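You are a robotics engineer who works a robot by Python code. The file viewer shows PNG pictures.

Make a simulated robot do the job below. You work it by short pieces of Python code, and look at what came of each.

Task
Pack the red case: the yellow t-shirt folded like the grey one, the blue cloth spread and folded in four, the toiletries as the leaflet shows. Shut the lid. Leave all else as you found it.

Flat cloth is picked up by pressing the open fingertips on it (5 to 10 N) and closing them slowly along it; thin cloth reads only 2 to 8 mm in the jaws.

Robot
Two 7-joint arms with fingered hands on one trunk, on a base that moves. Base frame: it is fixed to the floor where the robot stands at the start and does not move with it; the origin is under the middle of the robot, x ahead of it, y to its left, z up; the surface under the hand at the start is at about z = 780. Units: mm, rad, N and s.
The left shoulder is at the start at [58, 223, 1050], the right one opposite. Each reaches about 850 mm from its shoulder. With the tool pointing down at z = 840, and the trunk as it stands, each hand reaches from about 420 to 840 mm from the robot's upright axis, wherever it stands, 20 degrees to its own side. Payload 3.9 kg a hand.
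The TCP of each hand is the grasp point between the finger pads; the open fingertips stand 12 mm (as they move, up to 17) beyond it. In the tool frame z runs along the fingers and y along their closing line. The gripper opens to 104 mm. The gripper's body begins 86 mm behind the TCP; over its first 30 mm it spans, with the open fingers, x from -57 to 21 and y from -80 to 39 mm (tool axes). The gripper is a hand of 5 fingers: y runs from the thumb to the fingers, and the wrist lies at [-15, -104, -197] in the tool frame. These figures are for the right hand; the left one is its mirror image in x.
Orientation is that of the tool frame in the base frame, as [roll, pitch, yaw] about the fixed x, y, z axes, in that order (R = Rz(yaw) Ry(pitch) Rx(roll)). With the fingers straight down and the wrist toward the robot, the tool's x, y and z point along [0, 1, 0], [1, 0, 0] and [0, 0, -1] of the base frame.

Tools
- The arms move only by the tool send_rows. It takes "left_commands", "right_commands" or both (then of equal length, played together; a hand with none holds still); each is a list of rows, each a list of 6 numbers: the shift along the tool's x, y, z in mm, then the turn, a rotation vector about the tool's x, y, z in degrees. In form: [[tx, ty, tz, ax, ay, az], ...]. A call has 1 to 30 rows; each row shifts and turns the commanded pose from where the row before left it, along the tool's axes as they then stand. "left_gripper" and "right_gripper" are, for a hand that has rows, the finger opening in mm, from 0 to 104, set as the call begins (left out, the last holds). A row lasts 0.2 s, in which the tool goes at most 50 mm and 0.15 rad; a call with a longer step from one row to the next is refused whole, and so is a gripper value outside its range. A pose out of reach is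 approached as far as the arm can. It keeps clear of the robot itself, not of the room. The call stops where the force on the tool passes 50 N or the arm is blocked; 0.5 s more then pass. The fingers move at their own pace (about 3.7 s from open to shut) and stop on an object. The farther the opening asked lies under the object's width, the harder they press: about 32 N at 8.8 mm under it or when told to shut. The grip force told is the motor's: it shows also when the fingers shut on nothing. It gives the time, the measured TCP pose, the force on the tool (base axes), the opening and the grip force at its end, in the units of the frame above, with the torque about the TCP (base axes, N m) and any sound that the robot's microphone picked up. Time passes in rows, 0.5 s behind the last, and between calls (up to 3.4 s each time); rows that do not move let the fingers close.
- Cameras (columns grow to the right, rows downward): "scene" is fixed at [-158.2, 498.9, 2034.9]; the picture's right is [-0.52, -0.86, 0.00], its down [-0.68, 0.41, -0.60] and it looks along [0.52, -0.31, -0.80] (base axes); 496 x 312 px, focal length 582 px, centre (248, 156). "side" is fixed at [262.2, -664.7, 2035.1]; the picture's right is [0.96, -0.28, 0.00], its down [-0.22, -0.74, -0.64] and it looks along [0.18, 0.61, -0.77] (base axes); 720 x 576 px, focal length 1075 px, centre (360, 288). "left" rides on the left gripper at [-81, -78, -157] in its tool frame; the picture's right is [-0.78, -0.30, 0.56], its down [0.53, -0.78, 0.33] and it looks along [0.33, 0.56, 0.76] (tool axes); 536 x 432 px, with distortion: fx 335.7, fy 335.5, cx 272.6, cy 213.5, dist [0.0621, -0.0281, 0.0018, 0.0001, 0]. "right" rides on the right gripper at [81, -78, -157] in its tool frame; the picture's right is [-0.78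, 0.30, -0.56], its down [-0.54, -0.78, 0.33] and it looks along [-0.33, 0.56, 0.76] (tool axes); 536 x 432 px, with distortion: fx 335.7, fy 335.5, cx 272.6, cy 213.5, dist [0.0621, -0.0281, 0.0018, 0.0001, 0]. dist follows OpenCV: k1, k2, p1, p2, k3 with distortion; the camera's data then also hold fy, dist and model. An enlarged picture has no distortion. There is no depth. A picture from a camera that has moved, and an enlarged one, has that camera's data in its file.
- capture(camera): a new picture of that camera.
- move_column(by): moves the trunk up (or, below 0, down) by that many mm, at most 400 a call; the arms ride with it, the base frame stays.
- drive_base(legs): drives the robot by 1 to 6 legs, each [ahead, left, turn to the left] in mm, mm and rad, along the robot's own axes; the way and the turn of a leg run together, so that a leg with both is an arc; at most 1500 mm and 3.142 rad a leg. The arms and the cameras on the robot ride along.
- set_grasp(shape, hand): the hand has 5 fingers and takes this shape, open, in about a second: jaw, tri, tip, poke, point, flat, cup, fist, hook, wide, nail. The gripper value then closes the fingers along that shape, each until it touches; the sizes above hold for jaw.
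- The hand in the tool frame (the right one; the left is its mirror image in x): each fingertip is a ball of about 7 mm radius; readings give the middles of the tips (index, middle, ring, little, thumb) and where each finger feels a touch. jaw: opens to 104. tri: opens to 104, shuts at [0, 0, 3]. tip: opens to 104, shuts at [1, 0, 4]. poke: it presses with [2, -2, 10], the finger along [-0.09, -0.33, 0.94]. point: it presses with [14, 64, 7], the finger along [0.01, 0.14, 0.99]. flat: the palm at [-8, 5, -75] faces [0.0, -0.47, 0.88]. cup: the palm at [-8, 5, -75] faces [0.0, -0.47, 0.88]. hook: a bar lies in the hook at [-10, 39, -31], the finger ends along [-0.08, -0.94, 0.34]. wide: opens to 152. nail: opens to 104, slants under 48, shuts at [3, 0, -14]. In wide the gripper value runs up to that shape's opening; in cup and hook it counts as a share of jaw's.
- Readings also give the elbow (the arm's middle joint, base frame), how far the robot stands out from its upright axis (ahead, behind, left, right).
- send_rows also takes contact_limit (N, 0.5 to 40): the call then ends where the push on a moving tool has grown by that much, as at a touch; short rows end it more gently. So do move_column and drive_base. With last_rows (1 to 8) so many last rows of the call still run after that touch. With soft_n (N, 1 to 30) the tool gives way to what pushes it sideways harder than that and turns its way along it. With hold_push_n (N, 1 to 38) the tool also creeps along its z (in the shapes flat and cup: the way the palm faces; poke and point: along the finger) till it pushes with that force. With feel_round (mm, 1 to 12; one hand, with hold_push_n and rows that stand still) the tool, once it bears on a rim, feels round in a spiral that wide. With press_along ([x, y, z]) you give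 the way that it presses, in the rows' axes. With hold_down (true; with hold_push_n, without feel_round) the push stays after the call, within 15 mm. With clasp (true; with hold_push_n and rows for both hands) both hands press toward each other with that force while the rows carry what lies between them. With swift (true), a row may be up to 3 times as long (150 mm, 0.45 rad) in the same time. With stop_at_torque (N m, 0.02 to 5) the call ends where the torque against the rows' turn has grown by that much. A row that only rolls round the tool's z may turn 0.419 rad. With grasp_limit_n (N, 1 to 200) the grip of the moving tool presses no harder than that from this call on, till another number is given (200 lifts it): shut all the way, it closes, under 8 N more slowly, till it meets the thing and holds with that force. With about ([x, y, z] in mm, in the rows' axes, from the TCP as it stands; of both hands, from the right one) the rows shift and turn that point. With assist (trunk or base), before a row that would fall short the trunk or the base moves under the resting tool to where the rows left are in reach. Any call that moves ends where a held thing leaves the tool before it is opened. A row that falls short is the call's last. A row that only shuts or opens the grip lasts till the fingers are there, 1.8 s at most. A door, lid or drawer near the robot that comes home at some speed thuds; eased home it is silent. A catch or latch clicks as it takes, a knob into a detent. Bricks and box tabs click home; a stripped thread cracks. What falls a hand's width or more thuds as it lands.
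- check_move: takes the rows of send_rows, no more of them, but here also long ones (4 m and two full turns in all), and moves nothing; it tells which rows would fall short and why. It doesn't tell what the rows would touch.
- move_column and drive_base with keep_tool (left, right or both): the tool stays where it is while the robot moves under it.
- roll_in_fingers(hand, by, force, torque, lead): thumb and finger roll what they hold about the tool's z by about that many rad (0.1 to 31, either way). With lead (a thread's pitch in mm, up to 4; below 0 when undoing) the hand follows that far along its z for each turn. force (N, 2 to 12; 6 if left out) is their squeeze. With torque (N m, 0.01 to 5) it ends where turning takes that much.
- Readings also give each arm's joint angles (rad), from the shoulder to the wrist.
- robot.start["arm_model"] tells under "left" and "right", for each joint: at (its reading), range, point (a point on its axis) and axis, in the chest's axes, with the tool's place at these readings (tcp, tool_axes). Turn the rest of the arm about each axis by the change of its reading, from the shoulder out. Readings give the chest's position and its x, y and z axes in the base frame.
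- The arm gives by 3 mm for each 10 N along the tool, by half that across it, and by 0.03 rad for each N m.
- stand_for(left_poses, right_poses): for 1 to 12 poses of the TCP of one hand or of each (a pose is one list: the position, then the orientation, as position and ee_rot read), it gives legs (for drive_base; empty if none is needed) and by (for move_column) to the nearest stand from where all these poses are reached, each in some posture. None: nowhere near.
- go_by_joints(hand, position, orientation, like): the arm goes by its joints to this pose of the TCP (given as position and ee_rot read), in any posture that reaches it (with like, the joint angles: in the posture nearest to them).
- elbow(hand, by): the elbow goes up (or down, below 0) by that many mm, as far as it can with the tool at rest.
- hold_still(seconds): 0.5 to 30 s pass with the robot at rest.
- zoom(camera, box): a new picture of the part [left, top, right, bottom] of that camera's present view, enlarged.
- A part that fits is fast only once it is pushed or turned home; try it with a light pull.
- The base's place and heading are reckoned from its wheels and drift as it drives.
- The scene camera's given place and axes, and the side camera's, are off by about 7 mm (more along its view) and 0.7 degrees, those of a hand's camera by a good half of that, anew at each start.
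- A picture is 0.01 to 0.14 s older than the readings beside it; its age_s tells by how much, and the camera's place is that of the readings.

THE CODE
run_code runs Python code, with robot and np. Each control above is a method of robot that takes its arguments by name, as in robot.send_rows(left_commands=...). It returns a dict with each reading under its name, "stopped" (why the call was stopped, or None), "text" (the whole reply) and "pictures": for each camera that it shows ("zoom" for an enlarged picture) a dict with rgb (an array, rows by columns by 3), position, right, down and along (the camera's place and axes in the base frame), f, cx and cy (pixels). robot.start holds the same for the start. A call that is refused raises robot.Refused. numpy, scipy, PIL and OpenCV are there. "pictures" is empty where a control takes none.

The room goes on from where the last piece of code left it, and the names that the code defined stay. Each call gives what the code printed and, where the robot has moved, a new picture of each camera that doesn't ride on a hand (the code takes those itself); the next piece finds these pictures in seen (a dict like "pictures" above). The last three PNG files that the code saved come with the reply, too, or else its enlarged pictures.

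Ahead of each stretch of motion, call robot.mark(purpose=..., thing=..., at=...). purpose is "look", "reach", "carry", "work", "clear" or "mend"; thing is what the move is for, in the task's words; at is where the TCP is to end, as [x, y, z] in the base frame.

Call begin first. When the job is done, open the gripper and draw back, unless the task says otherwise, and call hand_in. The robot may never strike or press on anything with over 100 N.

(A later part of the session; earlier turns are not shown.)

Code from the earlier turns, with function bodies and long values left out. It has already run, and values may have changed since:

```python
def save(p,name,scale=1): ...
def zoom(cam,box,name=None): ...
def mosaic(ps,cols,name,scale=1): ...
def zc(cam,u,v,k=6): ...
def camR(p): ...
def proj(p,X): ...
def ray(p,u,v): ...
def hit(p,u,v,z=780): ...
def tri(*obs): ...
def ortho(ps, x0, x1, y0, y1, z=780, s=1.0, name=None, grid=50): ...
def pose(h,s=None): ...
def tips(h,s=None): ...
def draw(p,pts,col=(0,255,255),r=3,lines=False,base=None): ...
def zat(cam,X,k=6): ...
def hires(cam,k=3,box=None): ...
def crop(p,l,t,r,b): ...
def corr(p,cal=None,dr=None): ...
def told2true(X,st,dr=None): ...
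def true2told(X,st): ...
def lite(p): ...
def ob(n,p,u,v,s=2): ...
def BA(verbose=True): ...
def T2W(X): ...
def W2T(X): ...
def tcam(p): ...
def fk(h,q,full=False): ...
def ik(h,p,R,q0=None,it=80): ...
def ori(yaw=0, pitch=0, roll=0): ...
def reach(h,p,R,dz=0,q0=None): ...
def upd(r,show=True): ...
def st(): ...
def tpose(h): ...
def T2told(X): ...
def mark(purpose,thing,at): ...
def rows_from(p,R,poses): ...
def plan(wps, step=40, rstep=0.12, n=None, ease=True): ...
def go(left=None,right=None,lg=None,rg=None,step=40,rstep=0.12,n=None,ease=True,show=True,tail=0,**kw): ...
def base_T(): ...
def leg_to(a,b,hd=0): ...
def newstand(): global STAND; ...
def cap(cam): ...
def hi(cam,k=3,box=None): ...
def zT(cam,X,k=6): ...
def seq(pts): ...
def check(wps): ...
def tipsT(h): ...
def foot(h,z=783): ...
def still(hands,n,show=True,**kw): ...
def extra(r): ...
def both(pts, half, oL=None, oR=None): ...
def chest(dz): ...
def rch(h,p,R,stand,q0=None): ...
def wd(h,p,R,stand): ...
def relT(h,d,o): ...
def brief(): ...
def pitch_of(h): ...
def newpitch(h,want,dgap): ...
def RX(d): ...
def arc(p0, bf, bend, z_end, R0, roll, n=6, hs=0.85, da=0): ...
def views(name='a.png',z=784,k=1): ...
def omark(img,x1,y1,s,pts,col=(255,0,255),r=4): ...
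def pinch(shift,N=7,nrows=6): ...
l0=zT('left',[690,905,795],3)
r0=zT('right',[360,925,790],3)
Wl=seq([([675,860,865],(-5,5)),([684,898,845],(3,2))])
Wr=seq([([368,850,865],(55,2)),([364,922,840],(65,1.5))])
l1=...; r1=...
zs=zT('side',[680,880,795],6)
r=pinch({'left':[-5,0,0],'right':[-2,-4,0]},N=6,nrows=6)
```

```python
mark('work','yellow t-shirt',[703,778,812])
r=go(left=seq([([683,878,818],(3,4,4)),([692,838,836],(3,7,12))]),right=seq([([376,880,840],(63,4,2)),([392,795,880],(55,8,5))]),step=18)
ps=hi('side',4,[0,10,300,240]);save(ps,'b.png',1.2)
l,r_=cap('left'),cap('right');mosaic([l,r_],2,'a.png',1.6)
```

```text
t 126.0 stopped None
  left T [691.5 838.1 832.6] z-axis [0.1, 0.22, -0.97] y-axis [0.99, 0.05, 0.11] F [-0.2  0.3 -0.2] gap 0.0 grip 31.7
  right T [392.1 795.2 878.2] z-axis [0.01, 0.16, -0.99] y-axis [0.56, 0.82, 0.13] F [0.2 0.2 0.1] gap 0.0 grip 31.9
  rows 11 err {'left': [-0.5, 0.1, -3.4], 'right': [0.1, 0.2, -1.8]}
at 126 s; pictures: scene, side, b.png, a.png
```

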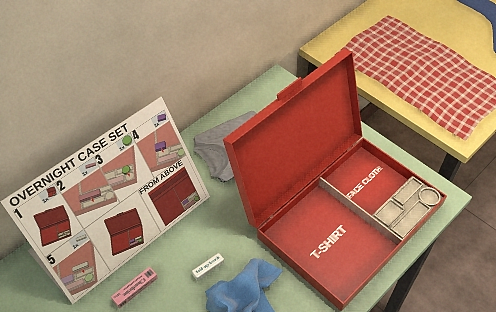

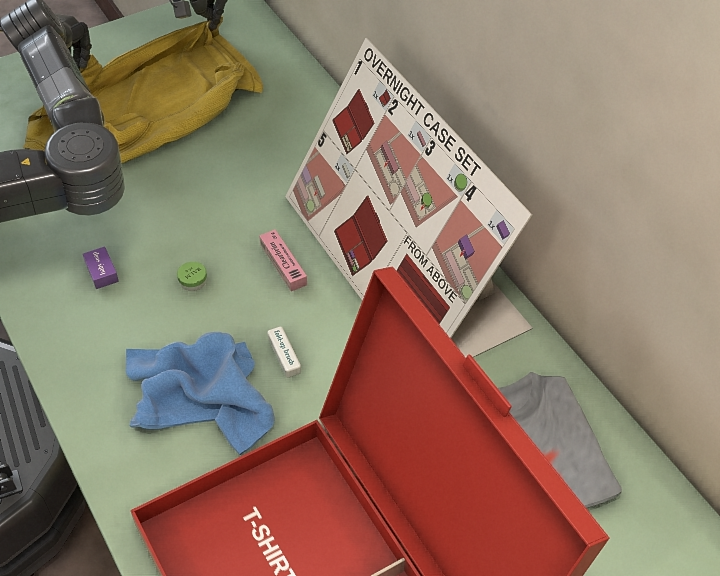

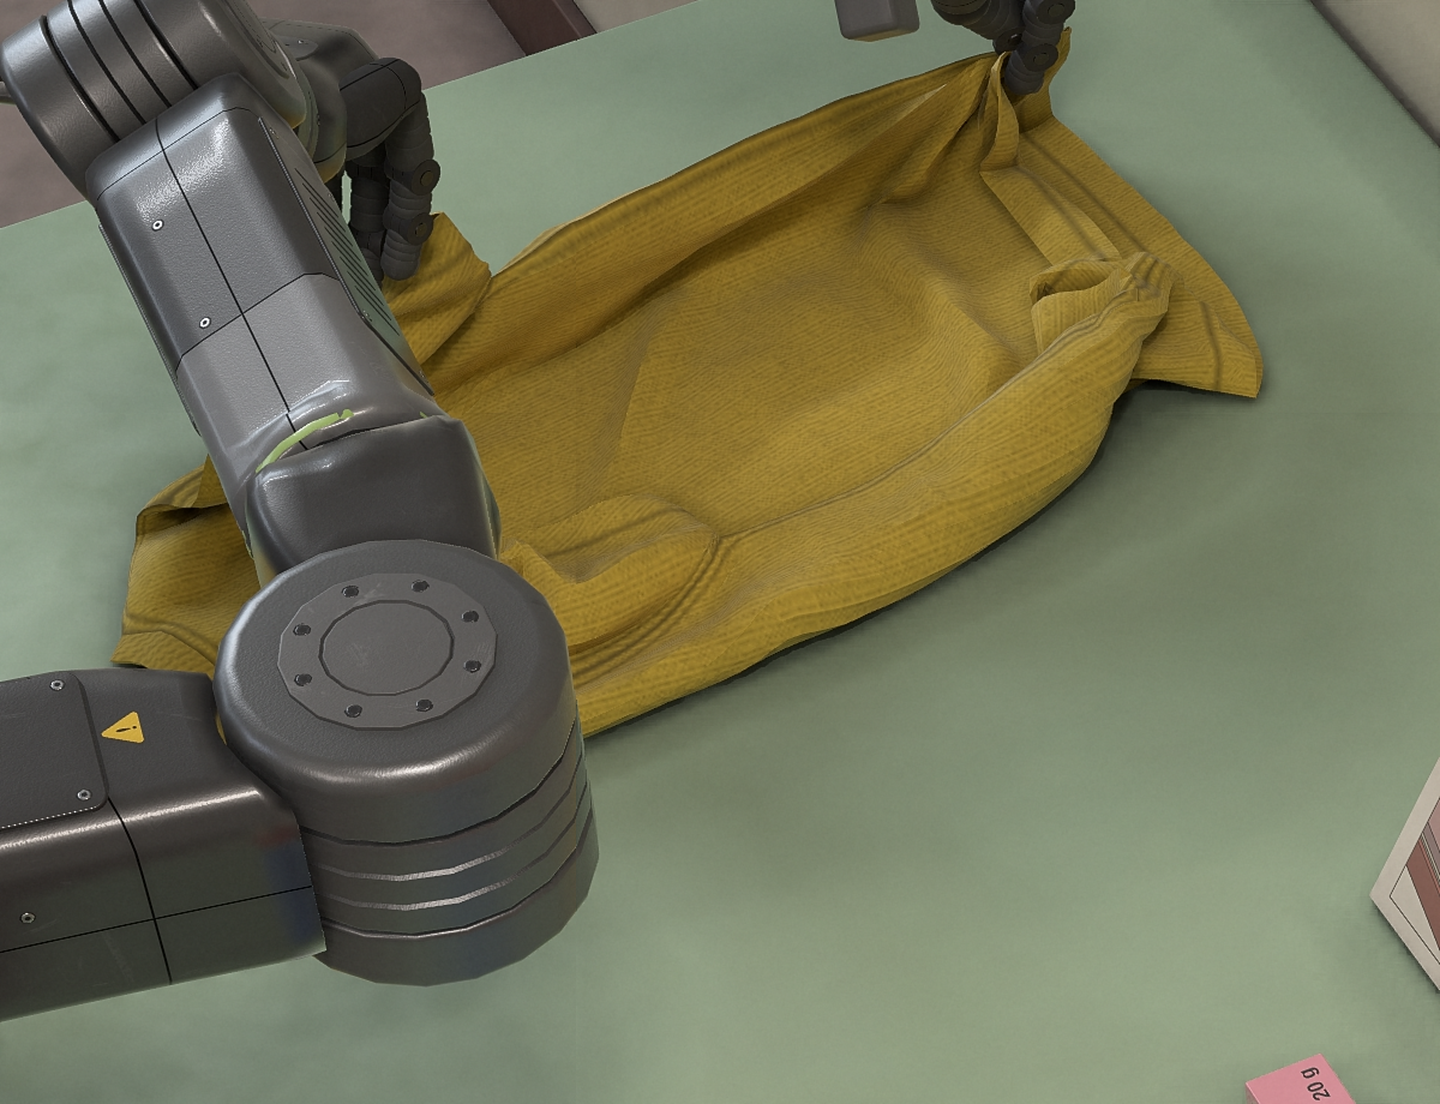

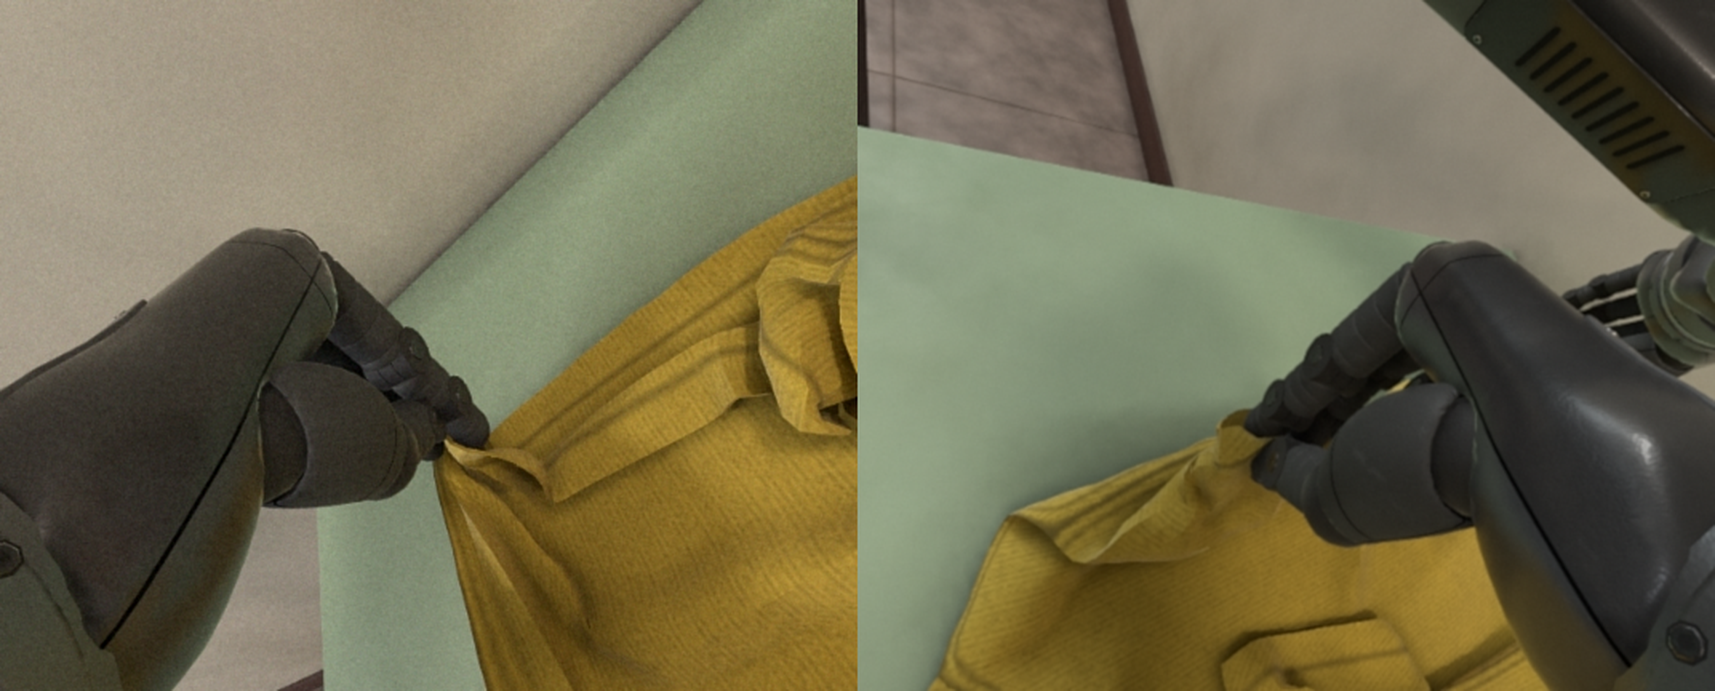

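```python
r=go(left=seq([([697,812,829],(3,9,22)),([702,788,817],(3,10,30))]),right=seq([([407,730,866],(48,14,12)),([420,675,832],(42,18,18))]),step=18)
ps=hi('side',4,[0,10,300,240]);save(ps,'b.png',1.2)
l,r_=cap('left'),cap('right');mosaic([l,r_],2,'a.png',1.6)
mosaic([ortho(tcam(ps),220,760,560,920,792,2,None,50),ortho([tcam(r_)],220,760,560,920,792,2,None,50)],2,'c.png')
```

```text
t 129.6 stopped None
  left T [702.5 788.9 816.9] z-axis [0.13, 0.51, -0.85] y-axis [0.98, 0.05, 0.18] F [-0.2  0.2 -0.1] gap 0.0 grip 31.8
  right T [419.5 675.3 830.9] z-axis [0.02, 0.43, -0.9] y-axis [0.71, 0.63, 0.31] F [0.2 0.3 0.4] gap 0.0 grip 32.5
  rows 10 err {'left': [0.5, 0.9, -0.1], 'right': [-0.5, 0.3, -1.1]}
at 130 s; pictures: scene, side, b.png, a.png, c.png
```

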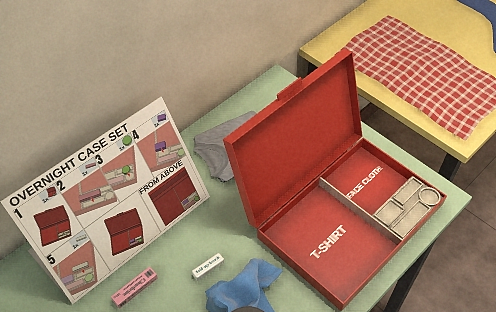

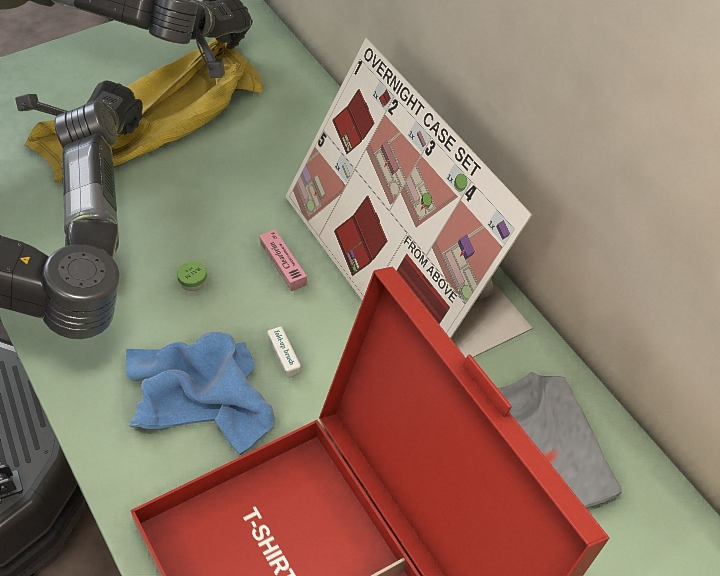

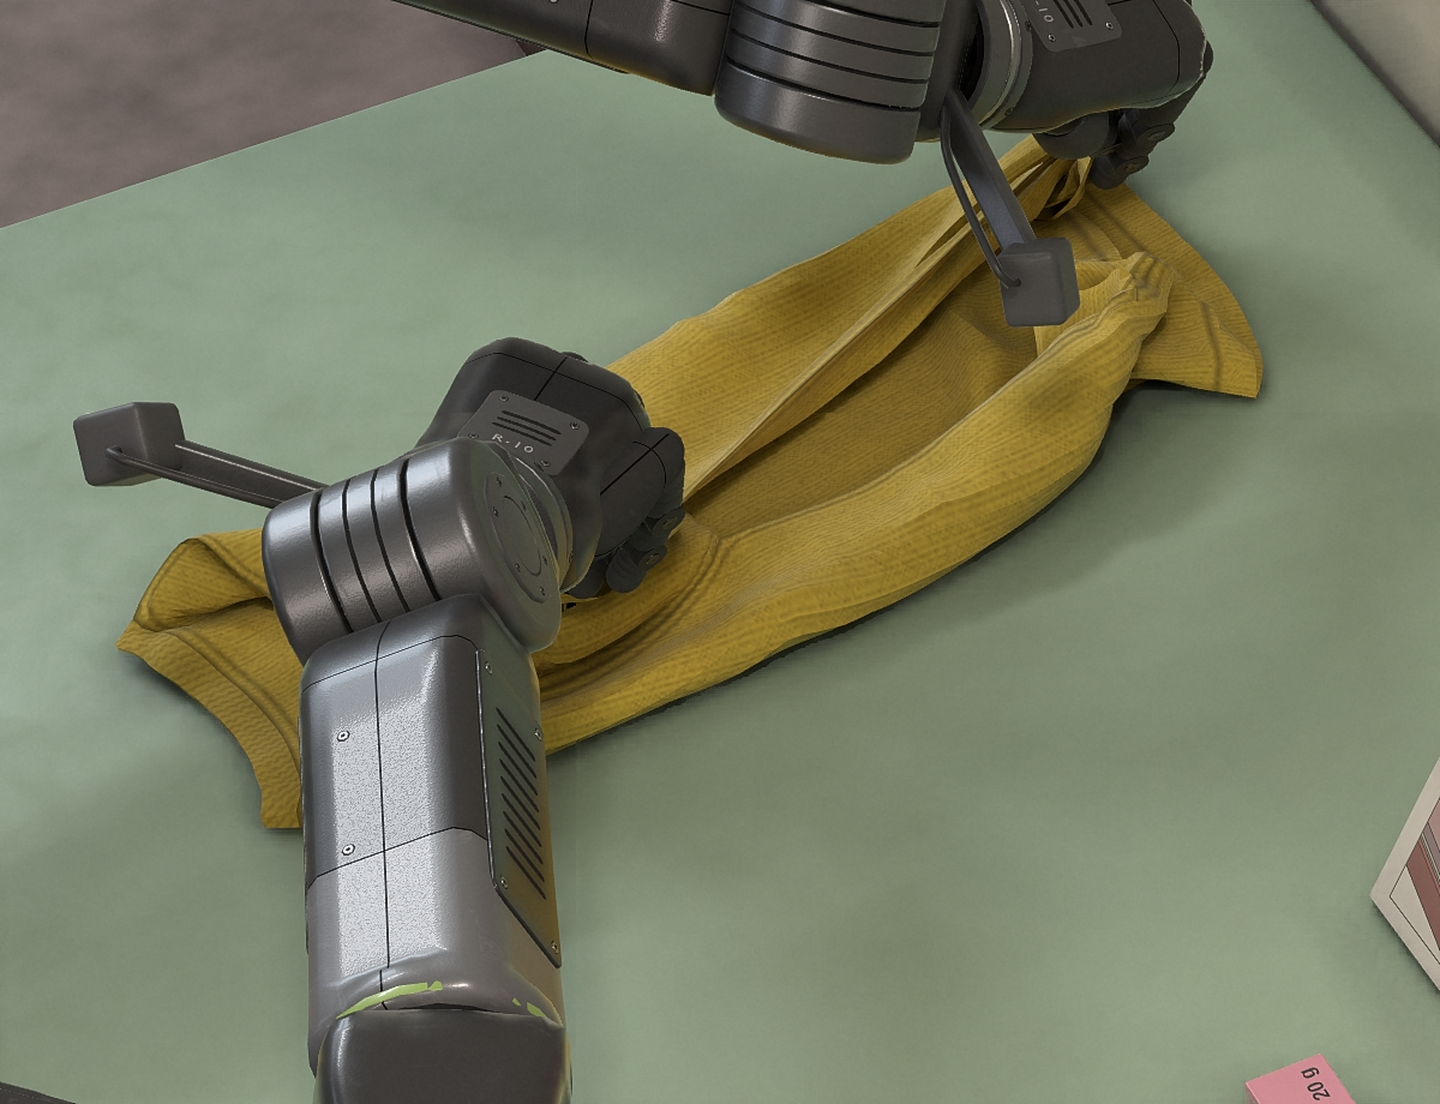

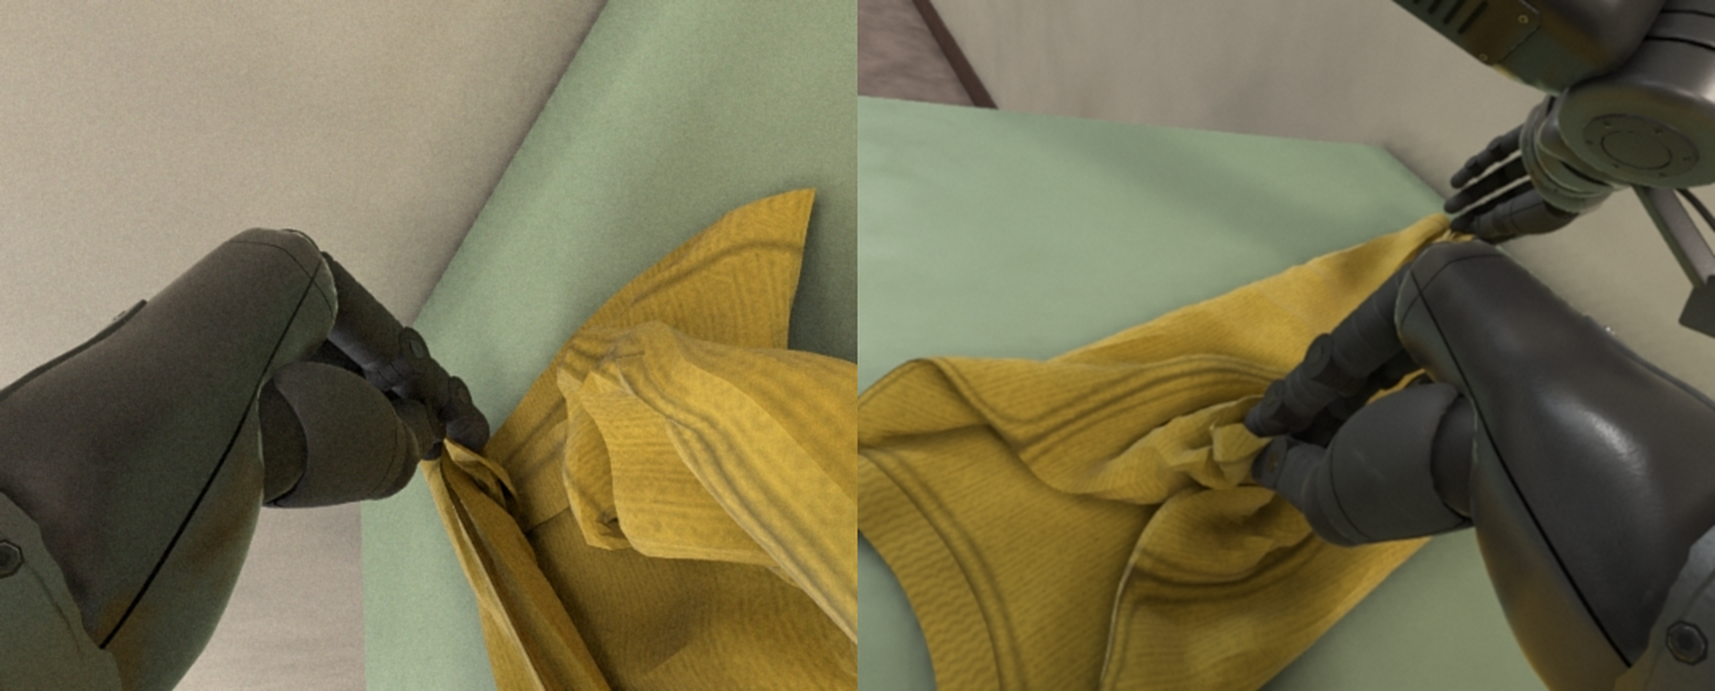

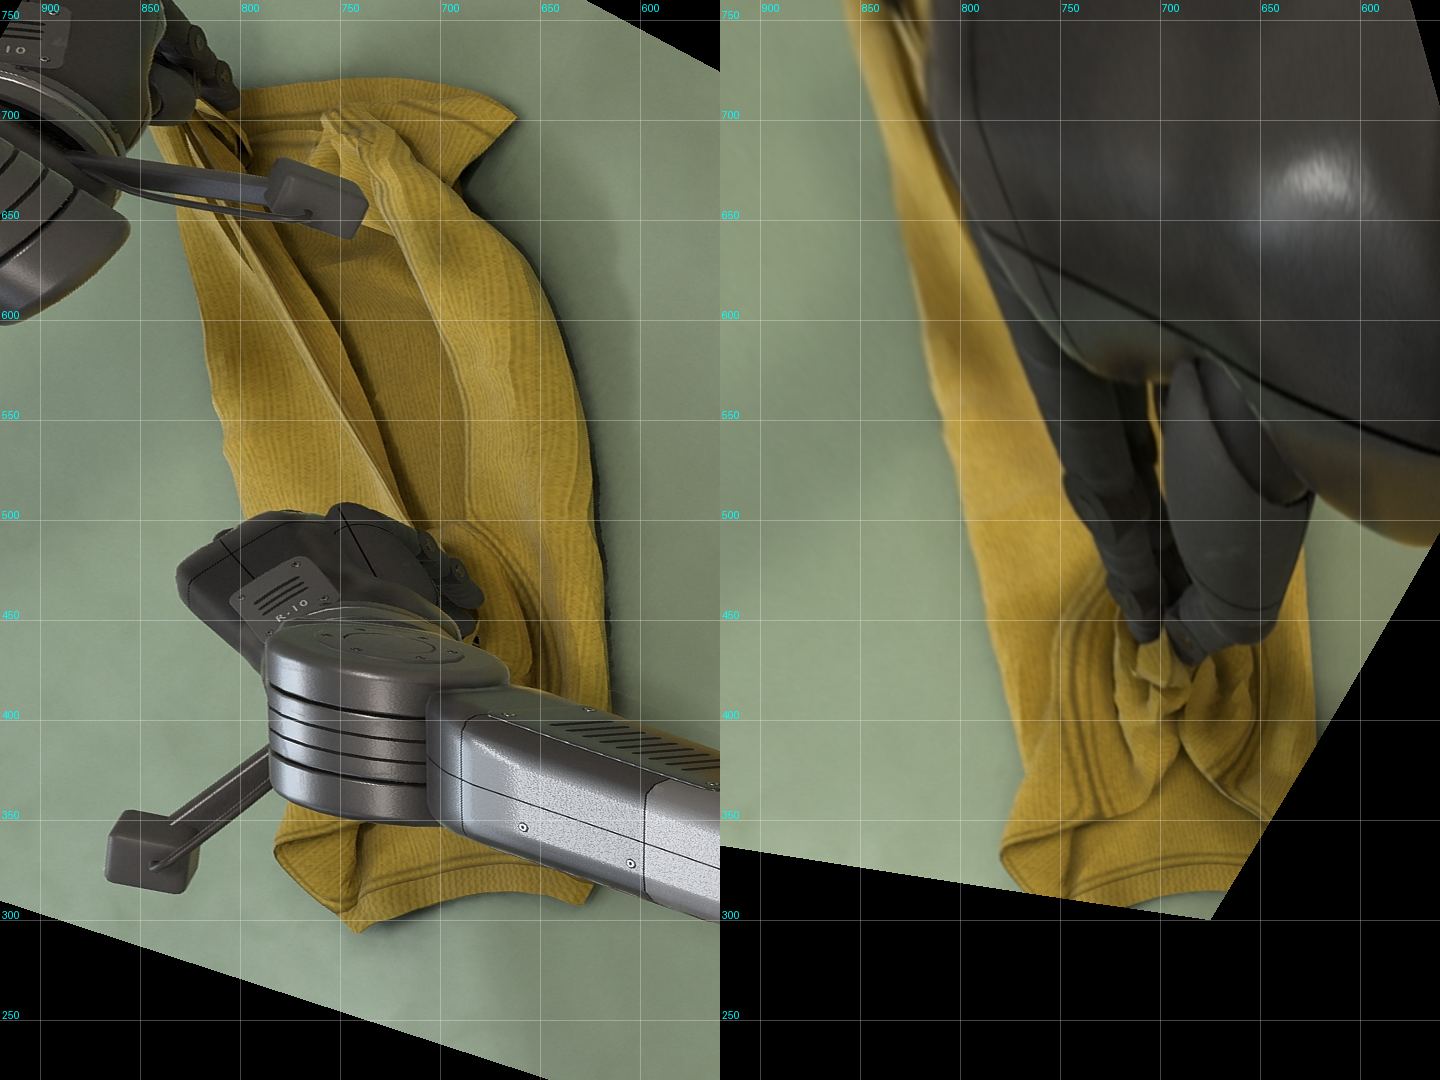

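```python
r=go(left=seq([([702,778,808],(3,10,34))]),right=seq([([416,677,816],(42,18,18))]),step=8)
mark('clear','yellow t-shirt',[690,790,880])
still(['left','right'],3,False,left_gripper=36,right_gripper=36)
r=go(left=seq([([700,768,816],(3,10,32)),([690,765,845],(3,10,22)),([670,800,890],(0,8,5))]),right=seq([([414,670,826],(42,18,18)),([410,650,855],(38,14,12)),([420,610,900],(25,6,4))]),step=20)
ps=hi('side',4,[0,10,300,240]);save(ps,'b.png',1.2)
l,r_=cap('left'),cap('right');mosaic([l,r_],2,'a.png',1.6)
mosaic([ortho(tcam(ps),220,760,560,920,792,2,None,50),ortho([tcam(r_),tcam(l)],220,760,560,920,792,2,None,50)],2,'c.png')
```

```text
t 131.0 stopped None
  left T [702.  776.7 807.9] z-axis [0.11, 0.57, -0.81] y-axis [0.98, 0.05, 0.17] F [-0.3  0.6 -0.1] gap 0.0 grip 32.0
  right T [416.1 676.2 815.9] z-axis [0.01, 0.43, -0.9] y-axis [0.71, 0.64, 0.31] F [0.1 0.3 0.4] gap 0.0 grip 32.1
  rows 4 err {'left': [0.0, -1.3, -0.1], 'right': [0.1, -0.8, -0.1]}
t 135.2 stopped None
  left T [669.2 800.8 890.3] z-axis [0.14, 0.09, -0.99] y-axis [0.99, -0.0, 0.14] F [0.1 0.  0.1] gap 34.3 grip 0.0
  right T [419.7 611.2 900.3] z-axis [0.07, 0.11, -0.99] y-axis [0.9, 0.42, 0.11] F [-0.3  0.   0. ] gap 35.8 grip 0.2
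  rows 8 err {'left': [-0.8, 0.8, 0.3], 'right': [-0.3, 1.2, 0.3]}
at 135 s; pictures: scene, side, b.png, a.png, c.png
```

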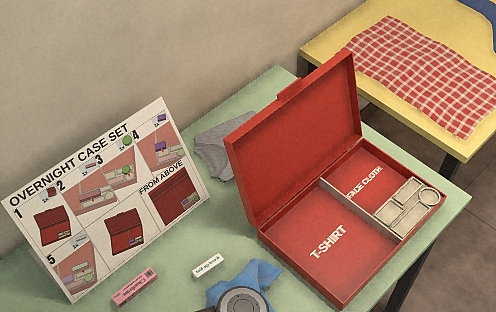

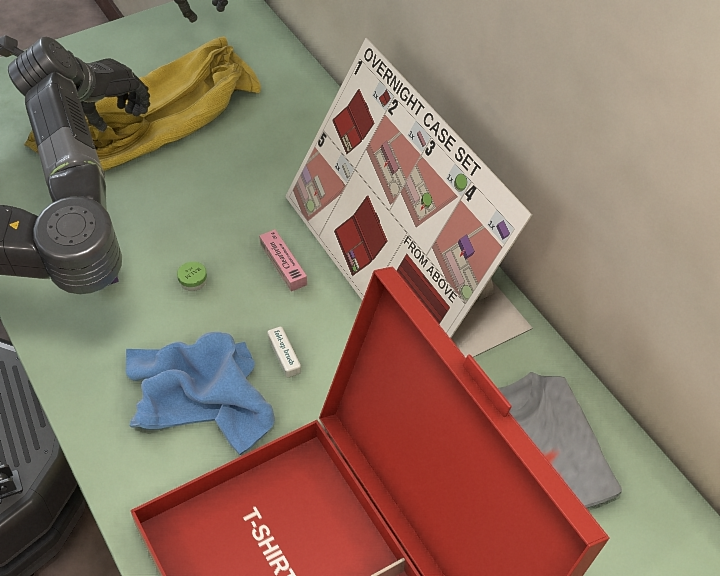

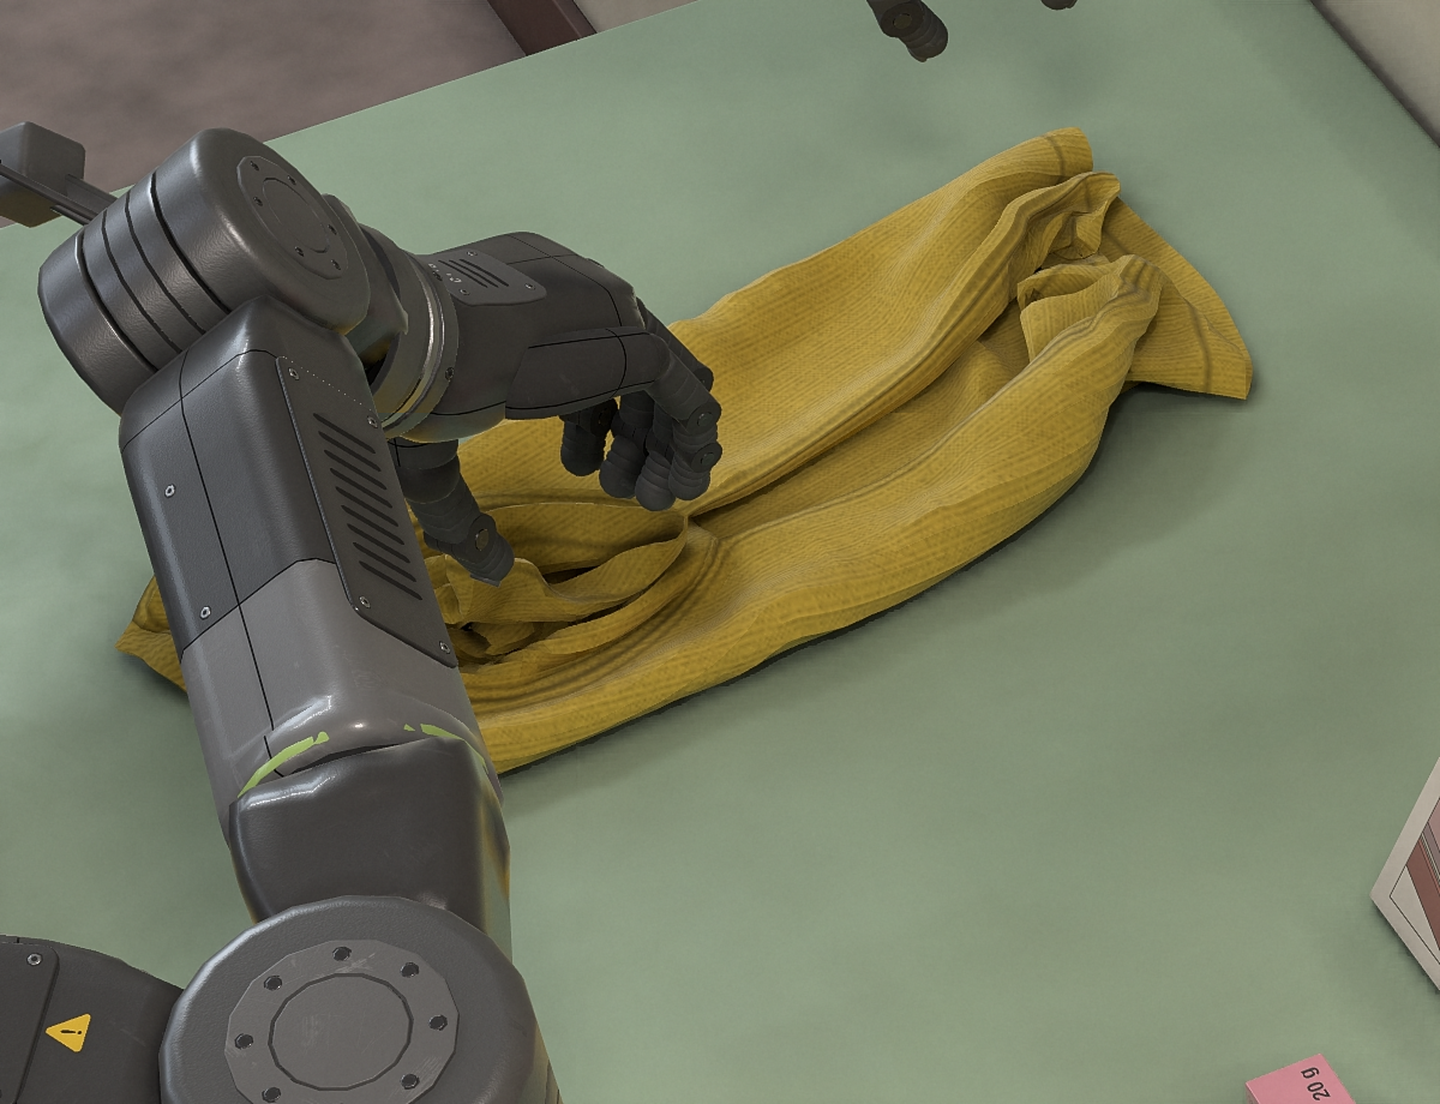

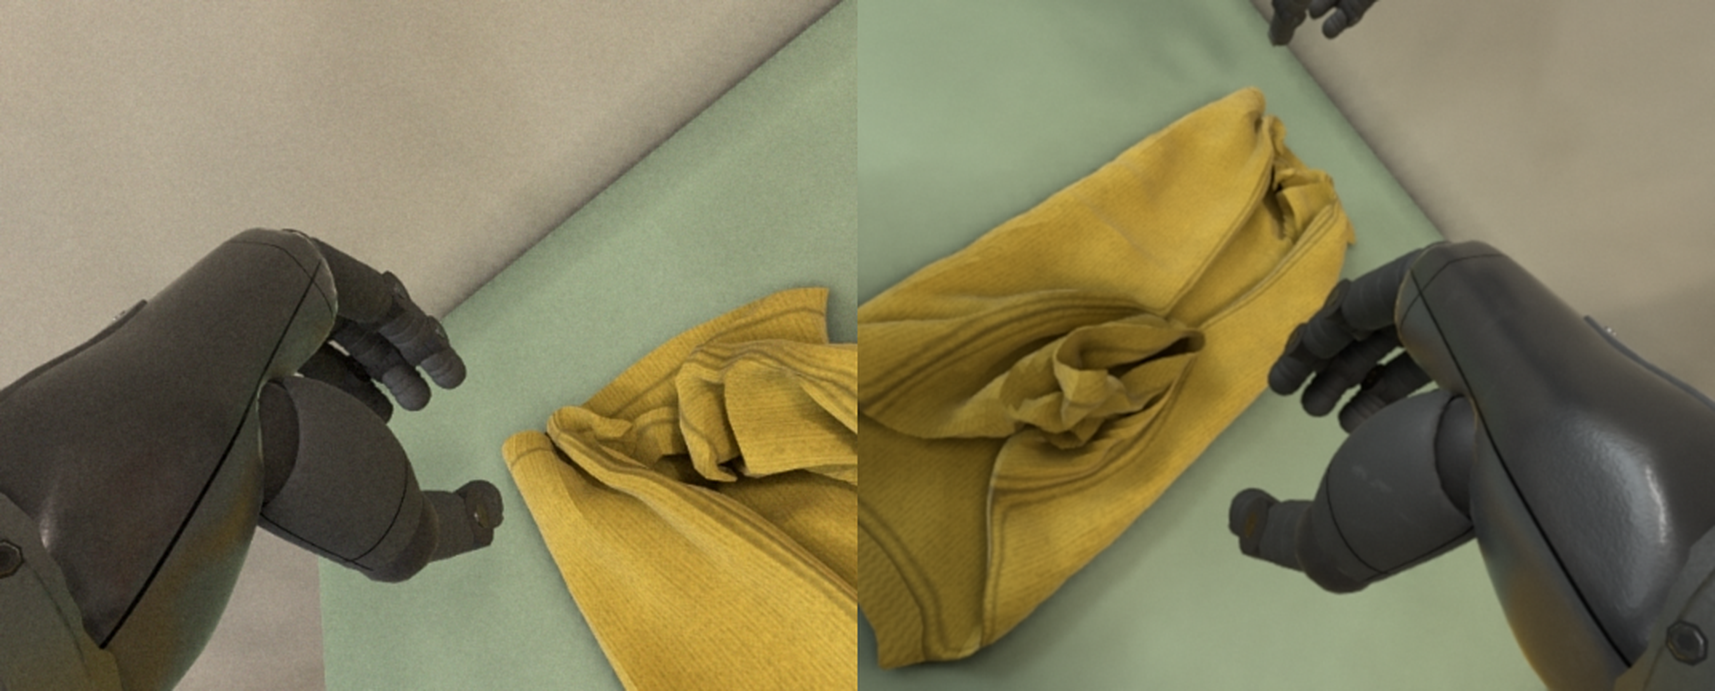

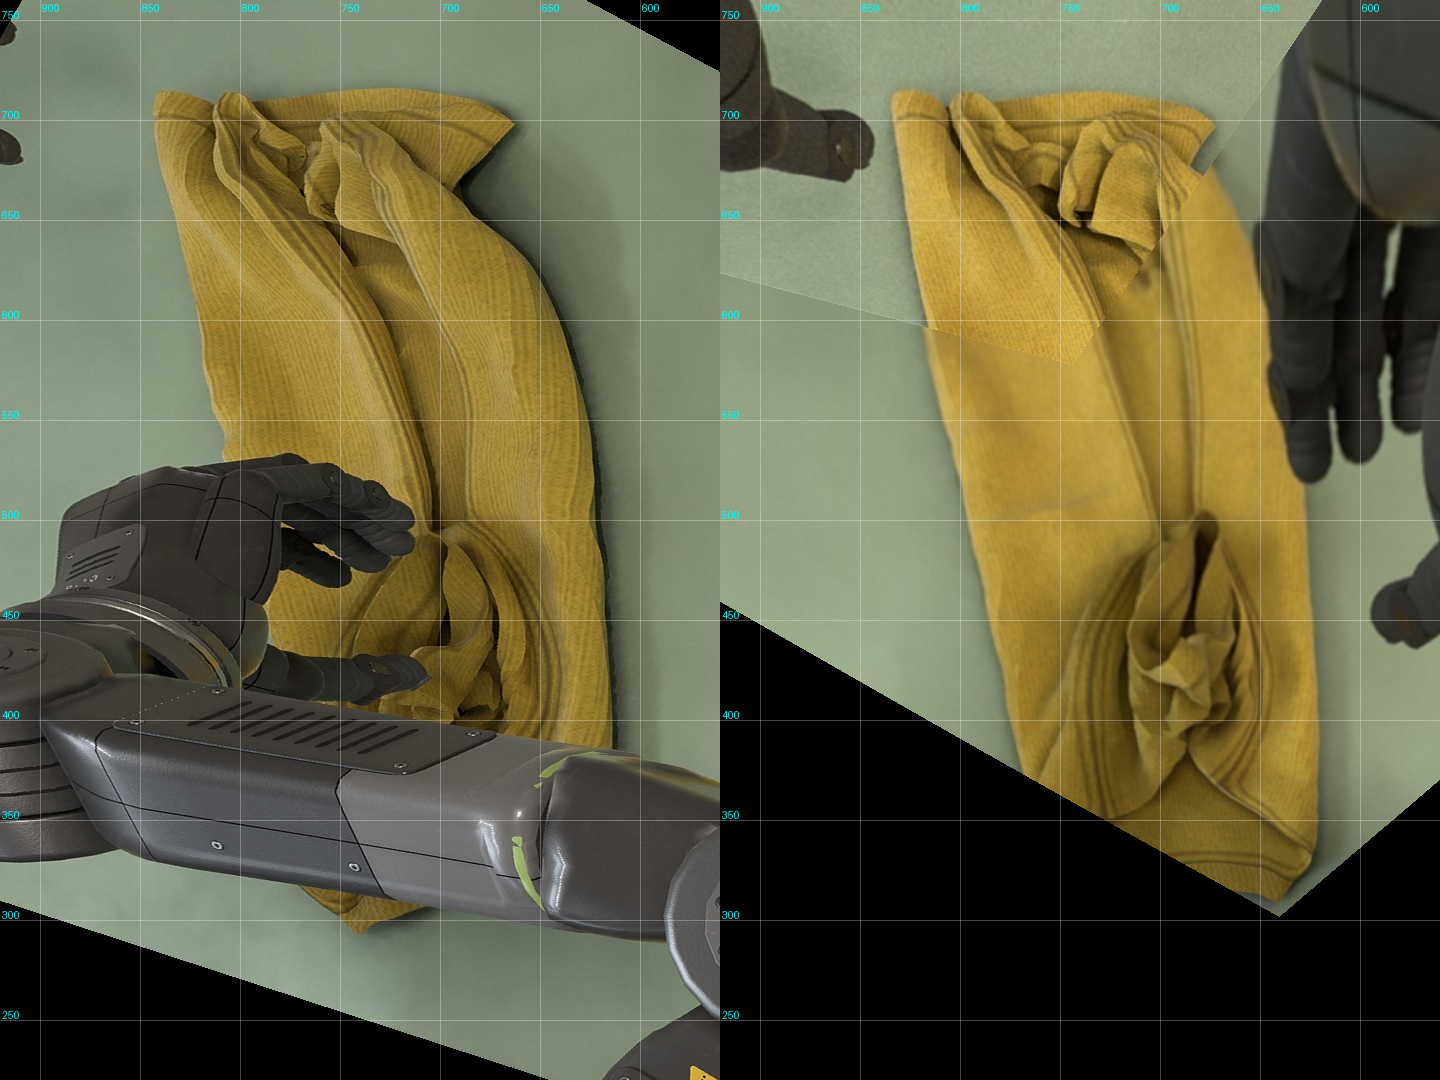

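```python
zr=zT('right',[425,690,810],2.8);zs=zT('side',[440,690,810],6)
save(zr,'a.png',2.2);save(zs,'b.png',1.5)
```

```text
at 135 s; pictures: a.png, b.png
```

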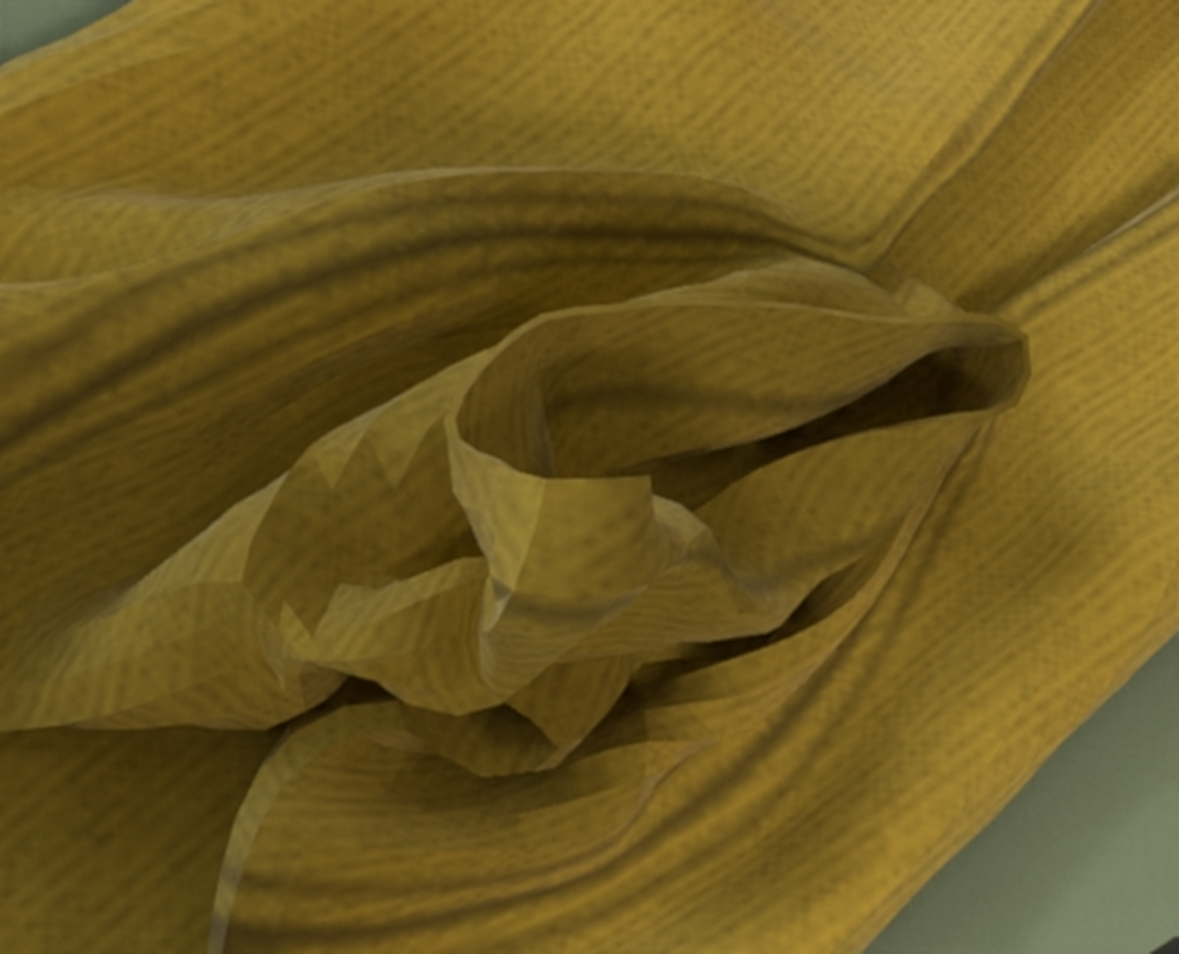

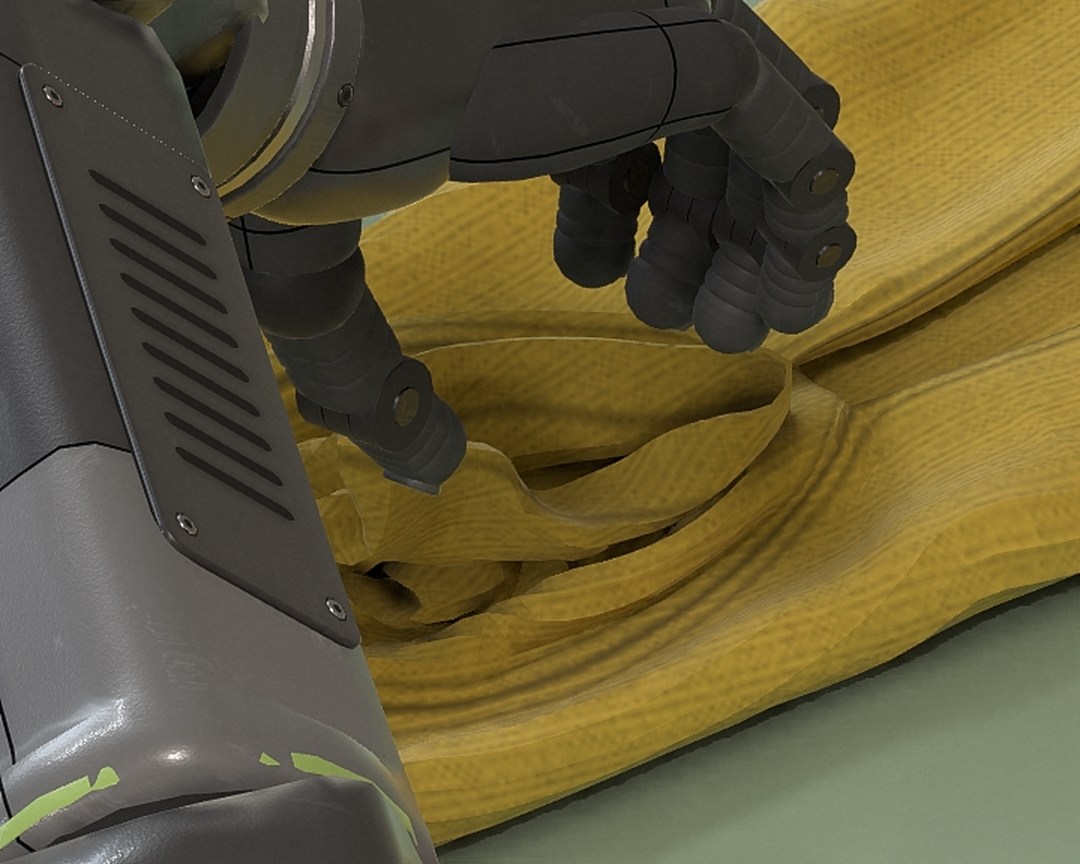

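```python
A,B=tcam(zr),tcam(zs)
for n,a,b in [('cuff low corner',(1027,345),(790,368)),('rim far mid',(700,302),(560,338)),('hump',(690,515),(495,450)),('tip',(450,420),(335,435)),('armpit L',(872,262),(795,365)),('armpit R',(1005,308),(848,405)),('fold bottom',(500,700),(375,560))]:
    print(n,tri((A,a[0]/2.2,a[1]/2.2),(B,b[0]/1.5,b[1]/1.5)))
for z in (815,825): print(z,[hit(A,u/2.2,v/2.2,z) for u,v in((450,420),(548,478),(650,477),(540,315))])
```

```text
cuff low corner (array([484.3, 671.9, 819.7]), array([0.5, 0.5]))
rim far mid (array([449.1, 700. , 820.2]), array([1.4, 1.4]))
hump (array([427.6, 676.8, 821.1]), array([0.2, 0.2]))
tip (array([407.9, 700.2, 819.8]), array([4.1, 4.1]))
armpit L (array([492.4, 700. , 794.2]), array([1.7, 1.7]))
armpit R (array([497.7, 680.6, 800.4]), array([1.6, 1.6]))
fold bottom (array([400.2, 672.4, 809.8]), array([0., 0.]))
815 [array([414.4, 702.9, 815. ]), array([419.3, 690.9, 815. ]), array([429.6, 684.5, 815. ]), array([432. , 709.2, 815. ])]
825 [array([409.9, 700. , 825. ]), array([414.6, 688.5, 825. ]), array([424.5, 682.4, 825. ]), array([426.7, 706.1, 825. ])]
at 135 s; pictures: none, as the robot has not moved
```

```python
W=seq([([421,670,865],(50,2)),([423,690,845],(58,0)),([423,690,814],(58,0))])
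check({'right':W+seq([([417,657,812],(48,18,10))])})
mark('work','yellow t-shirt',[423,690,814])
go(right=W,rg=42,step=18)
a=zT('right',tpose('right')[0],2.2)
still(['right'],8,False,right_gripper=0)
b=zT('right',tpose('right')[0],2.2);st()
mosaic([a,b],2,'a.png',1.6)
```

```text
every row is in reach
t 138.2 stopped None
  left T [669.4 801.3 890.2] z-axis [0.14, 0.09, -0.99] y-axis [0.99, -0.0, 0.14] F [0.1 0.  0.2] gap 34.3 grip 0.0
  right T [423.3 688.7 813.4] z-axis [-0.0, -0.01, -1.0] y-axis [0.53, 0.85, -0.01] F [-0.2  0.   0.2] gap 40.8 grip 0.1
  rows 10 err {'right': [0.3, -1.3, -0.6]}
t 141.7 stopped None
  left T [669.4 801.3 890.2] z-axis [0.14, 0.09, -0.99] y-axis [0.99, -0.0, 0.14] F [ 0.2 -0.1  0.2] gap 34.3 grip 0.1
  right T [423.2 688.7 813.3] z-axis [-0.0, -0.01, -1.0] y-axis [0.53, 0.85, -0.01] F [-0.2  0.2  0.2] gap 0.0 grip 31.6
at 142 s; pictures: scene, side, a.png
```

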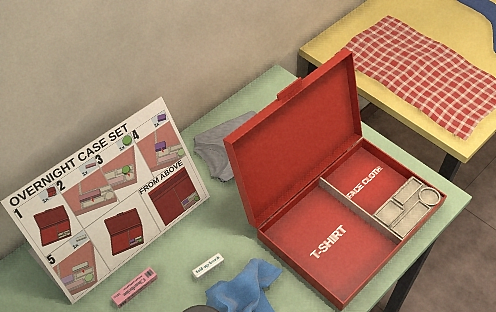

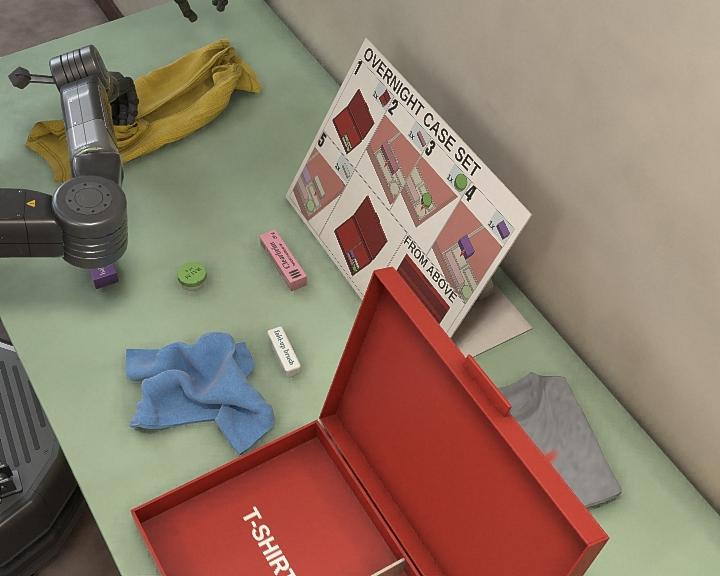

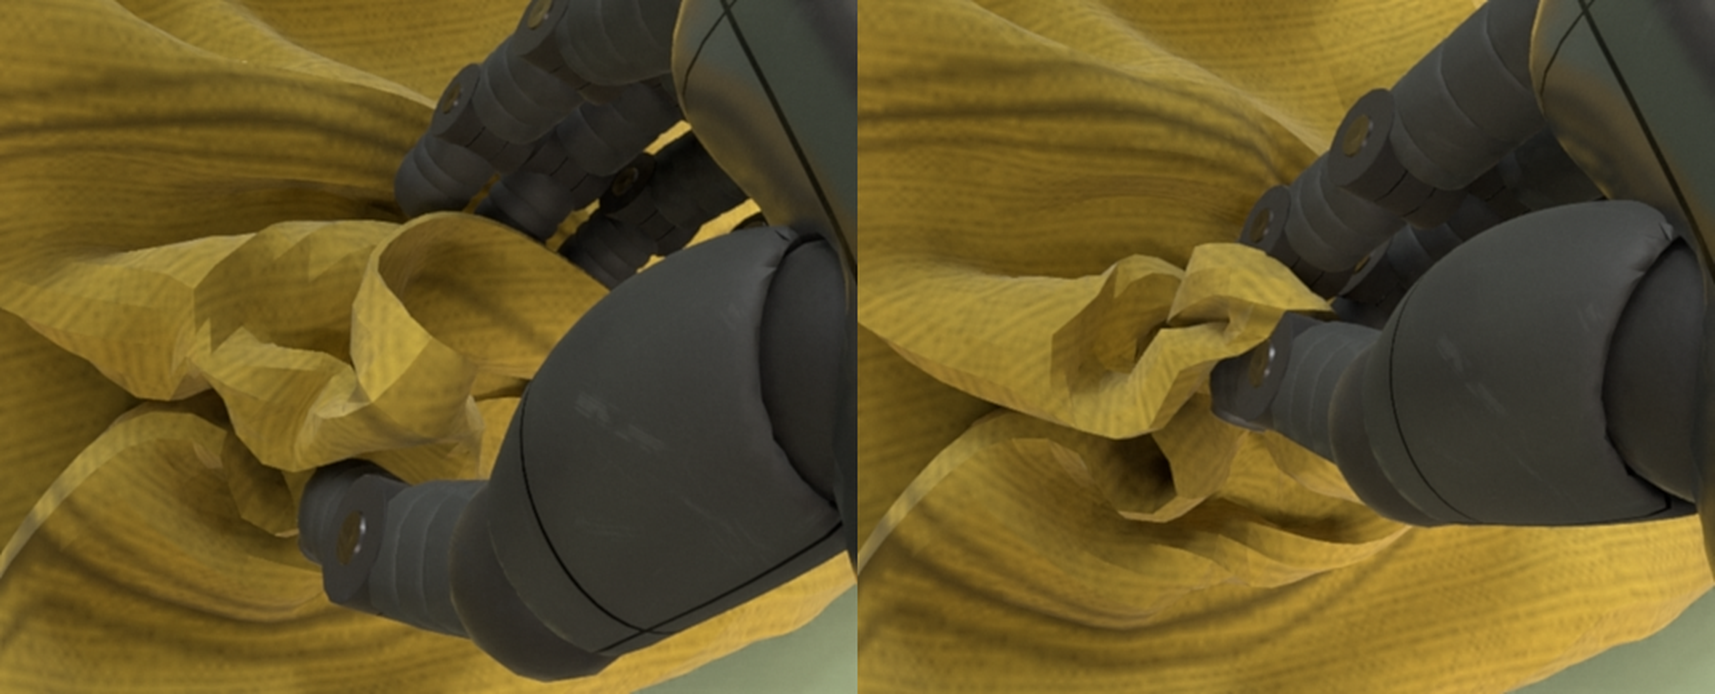

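```python
go(right=seq([([421,676,818],(54,12,6)),([418,660,809],(48,26,14))]),step=8)
mark('clear','yellow t-shirt',[470,600,900])
go(right=seq([([412,645,808],(48,24,14)),([405,622,808],(48,20,12)),([410,605,830],(45,14,8)),([470,600,900],(35,8,6))]),rg=16,step=14)
zr=zT('right',[425,690,800],1.5);zs=hi('side',4,[0,10,300,240])
save(zr,'a.png',2);save(zs,'b.png',1.2)
```

```text
t 143.6 stopped None
  left T [669.4 800.9 890.3] z-axis [0.14, 0.09, -0.99] y-axis [0.99, -0.0, 0.14] F [ 0.2 -0.1  0. ] gap 34.3 grip 0.1
  right T [417.6 659.  809.3] z-axis [0.1, 0.48, -0.87] y-axis [0.6, 0.67, 0.44] F [-0.1  0.1  0.9] gap 0.0 grip 32.4
  rows 7 err {'right': [-0.4, -1.0, 0.3]}
t 146.9 stopped None
  left T [669.3 800.8 890.3] z-axis [0.14, 0.09, -0.99] y-axis [0.99, -0.0, 0.14] F [ 0.2 -0.2  0. ] gap 34.3 grip 0.0
  right T [469.8 600.7 900.3] z-axis [0.05, 0.17, -0.98] y-axis [0.81, 0.57, 0.14] F [-0.4  0.   0.2] gap 16.5 grip 0.1
  rows 14 err {'right': [-0.2, 0.7, 0.3]}
at 147 s; pictures: scene, side, a.png, b.png
```

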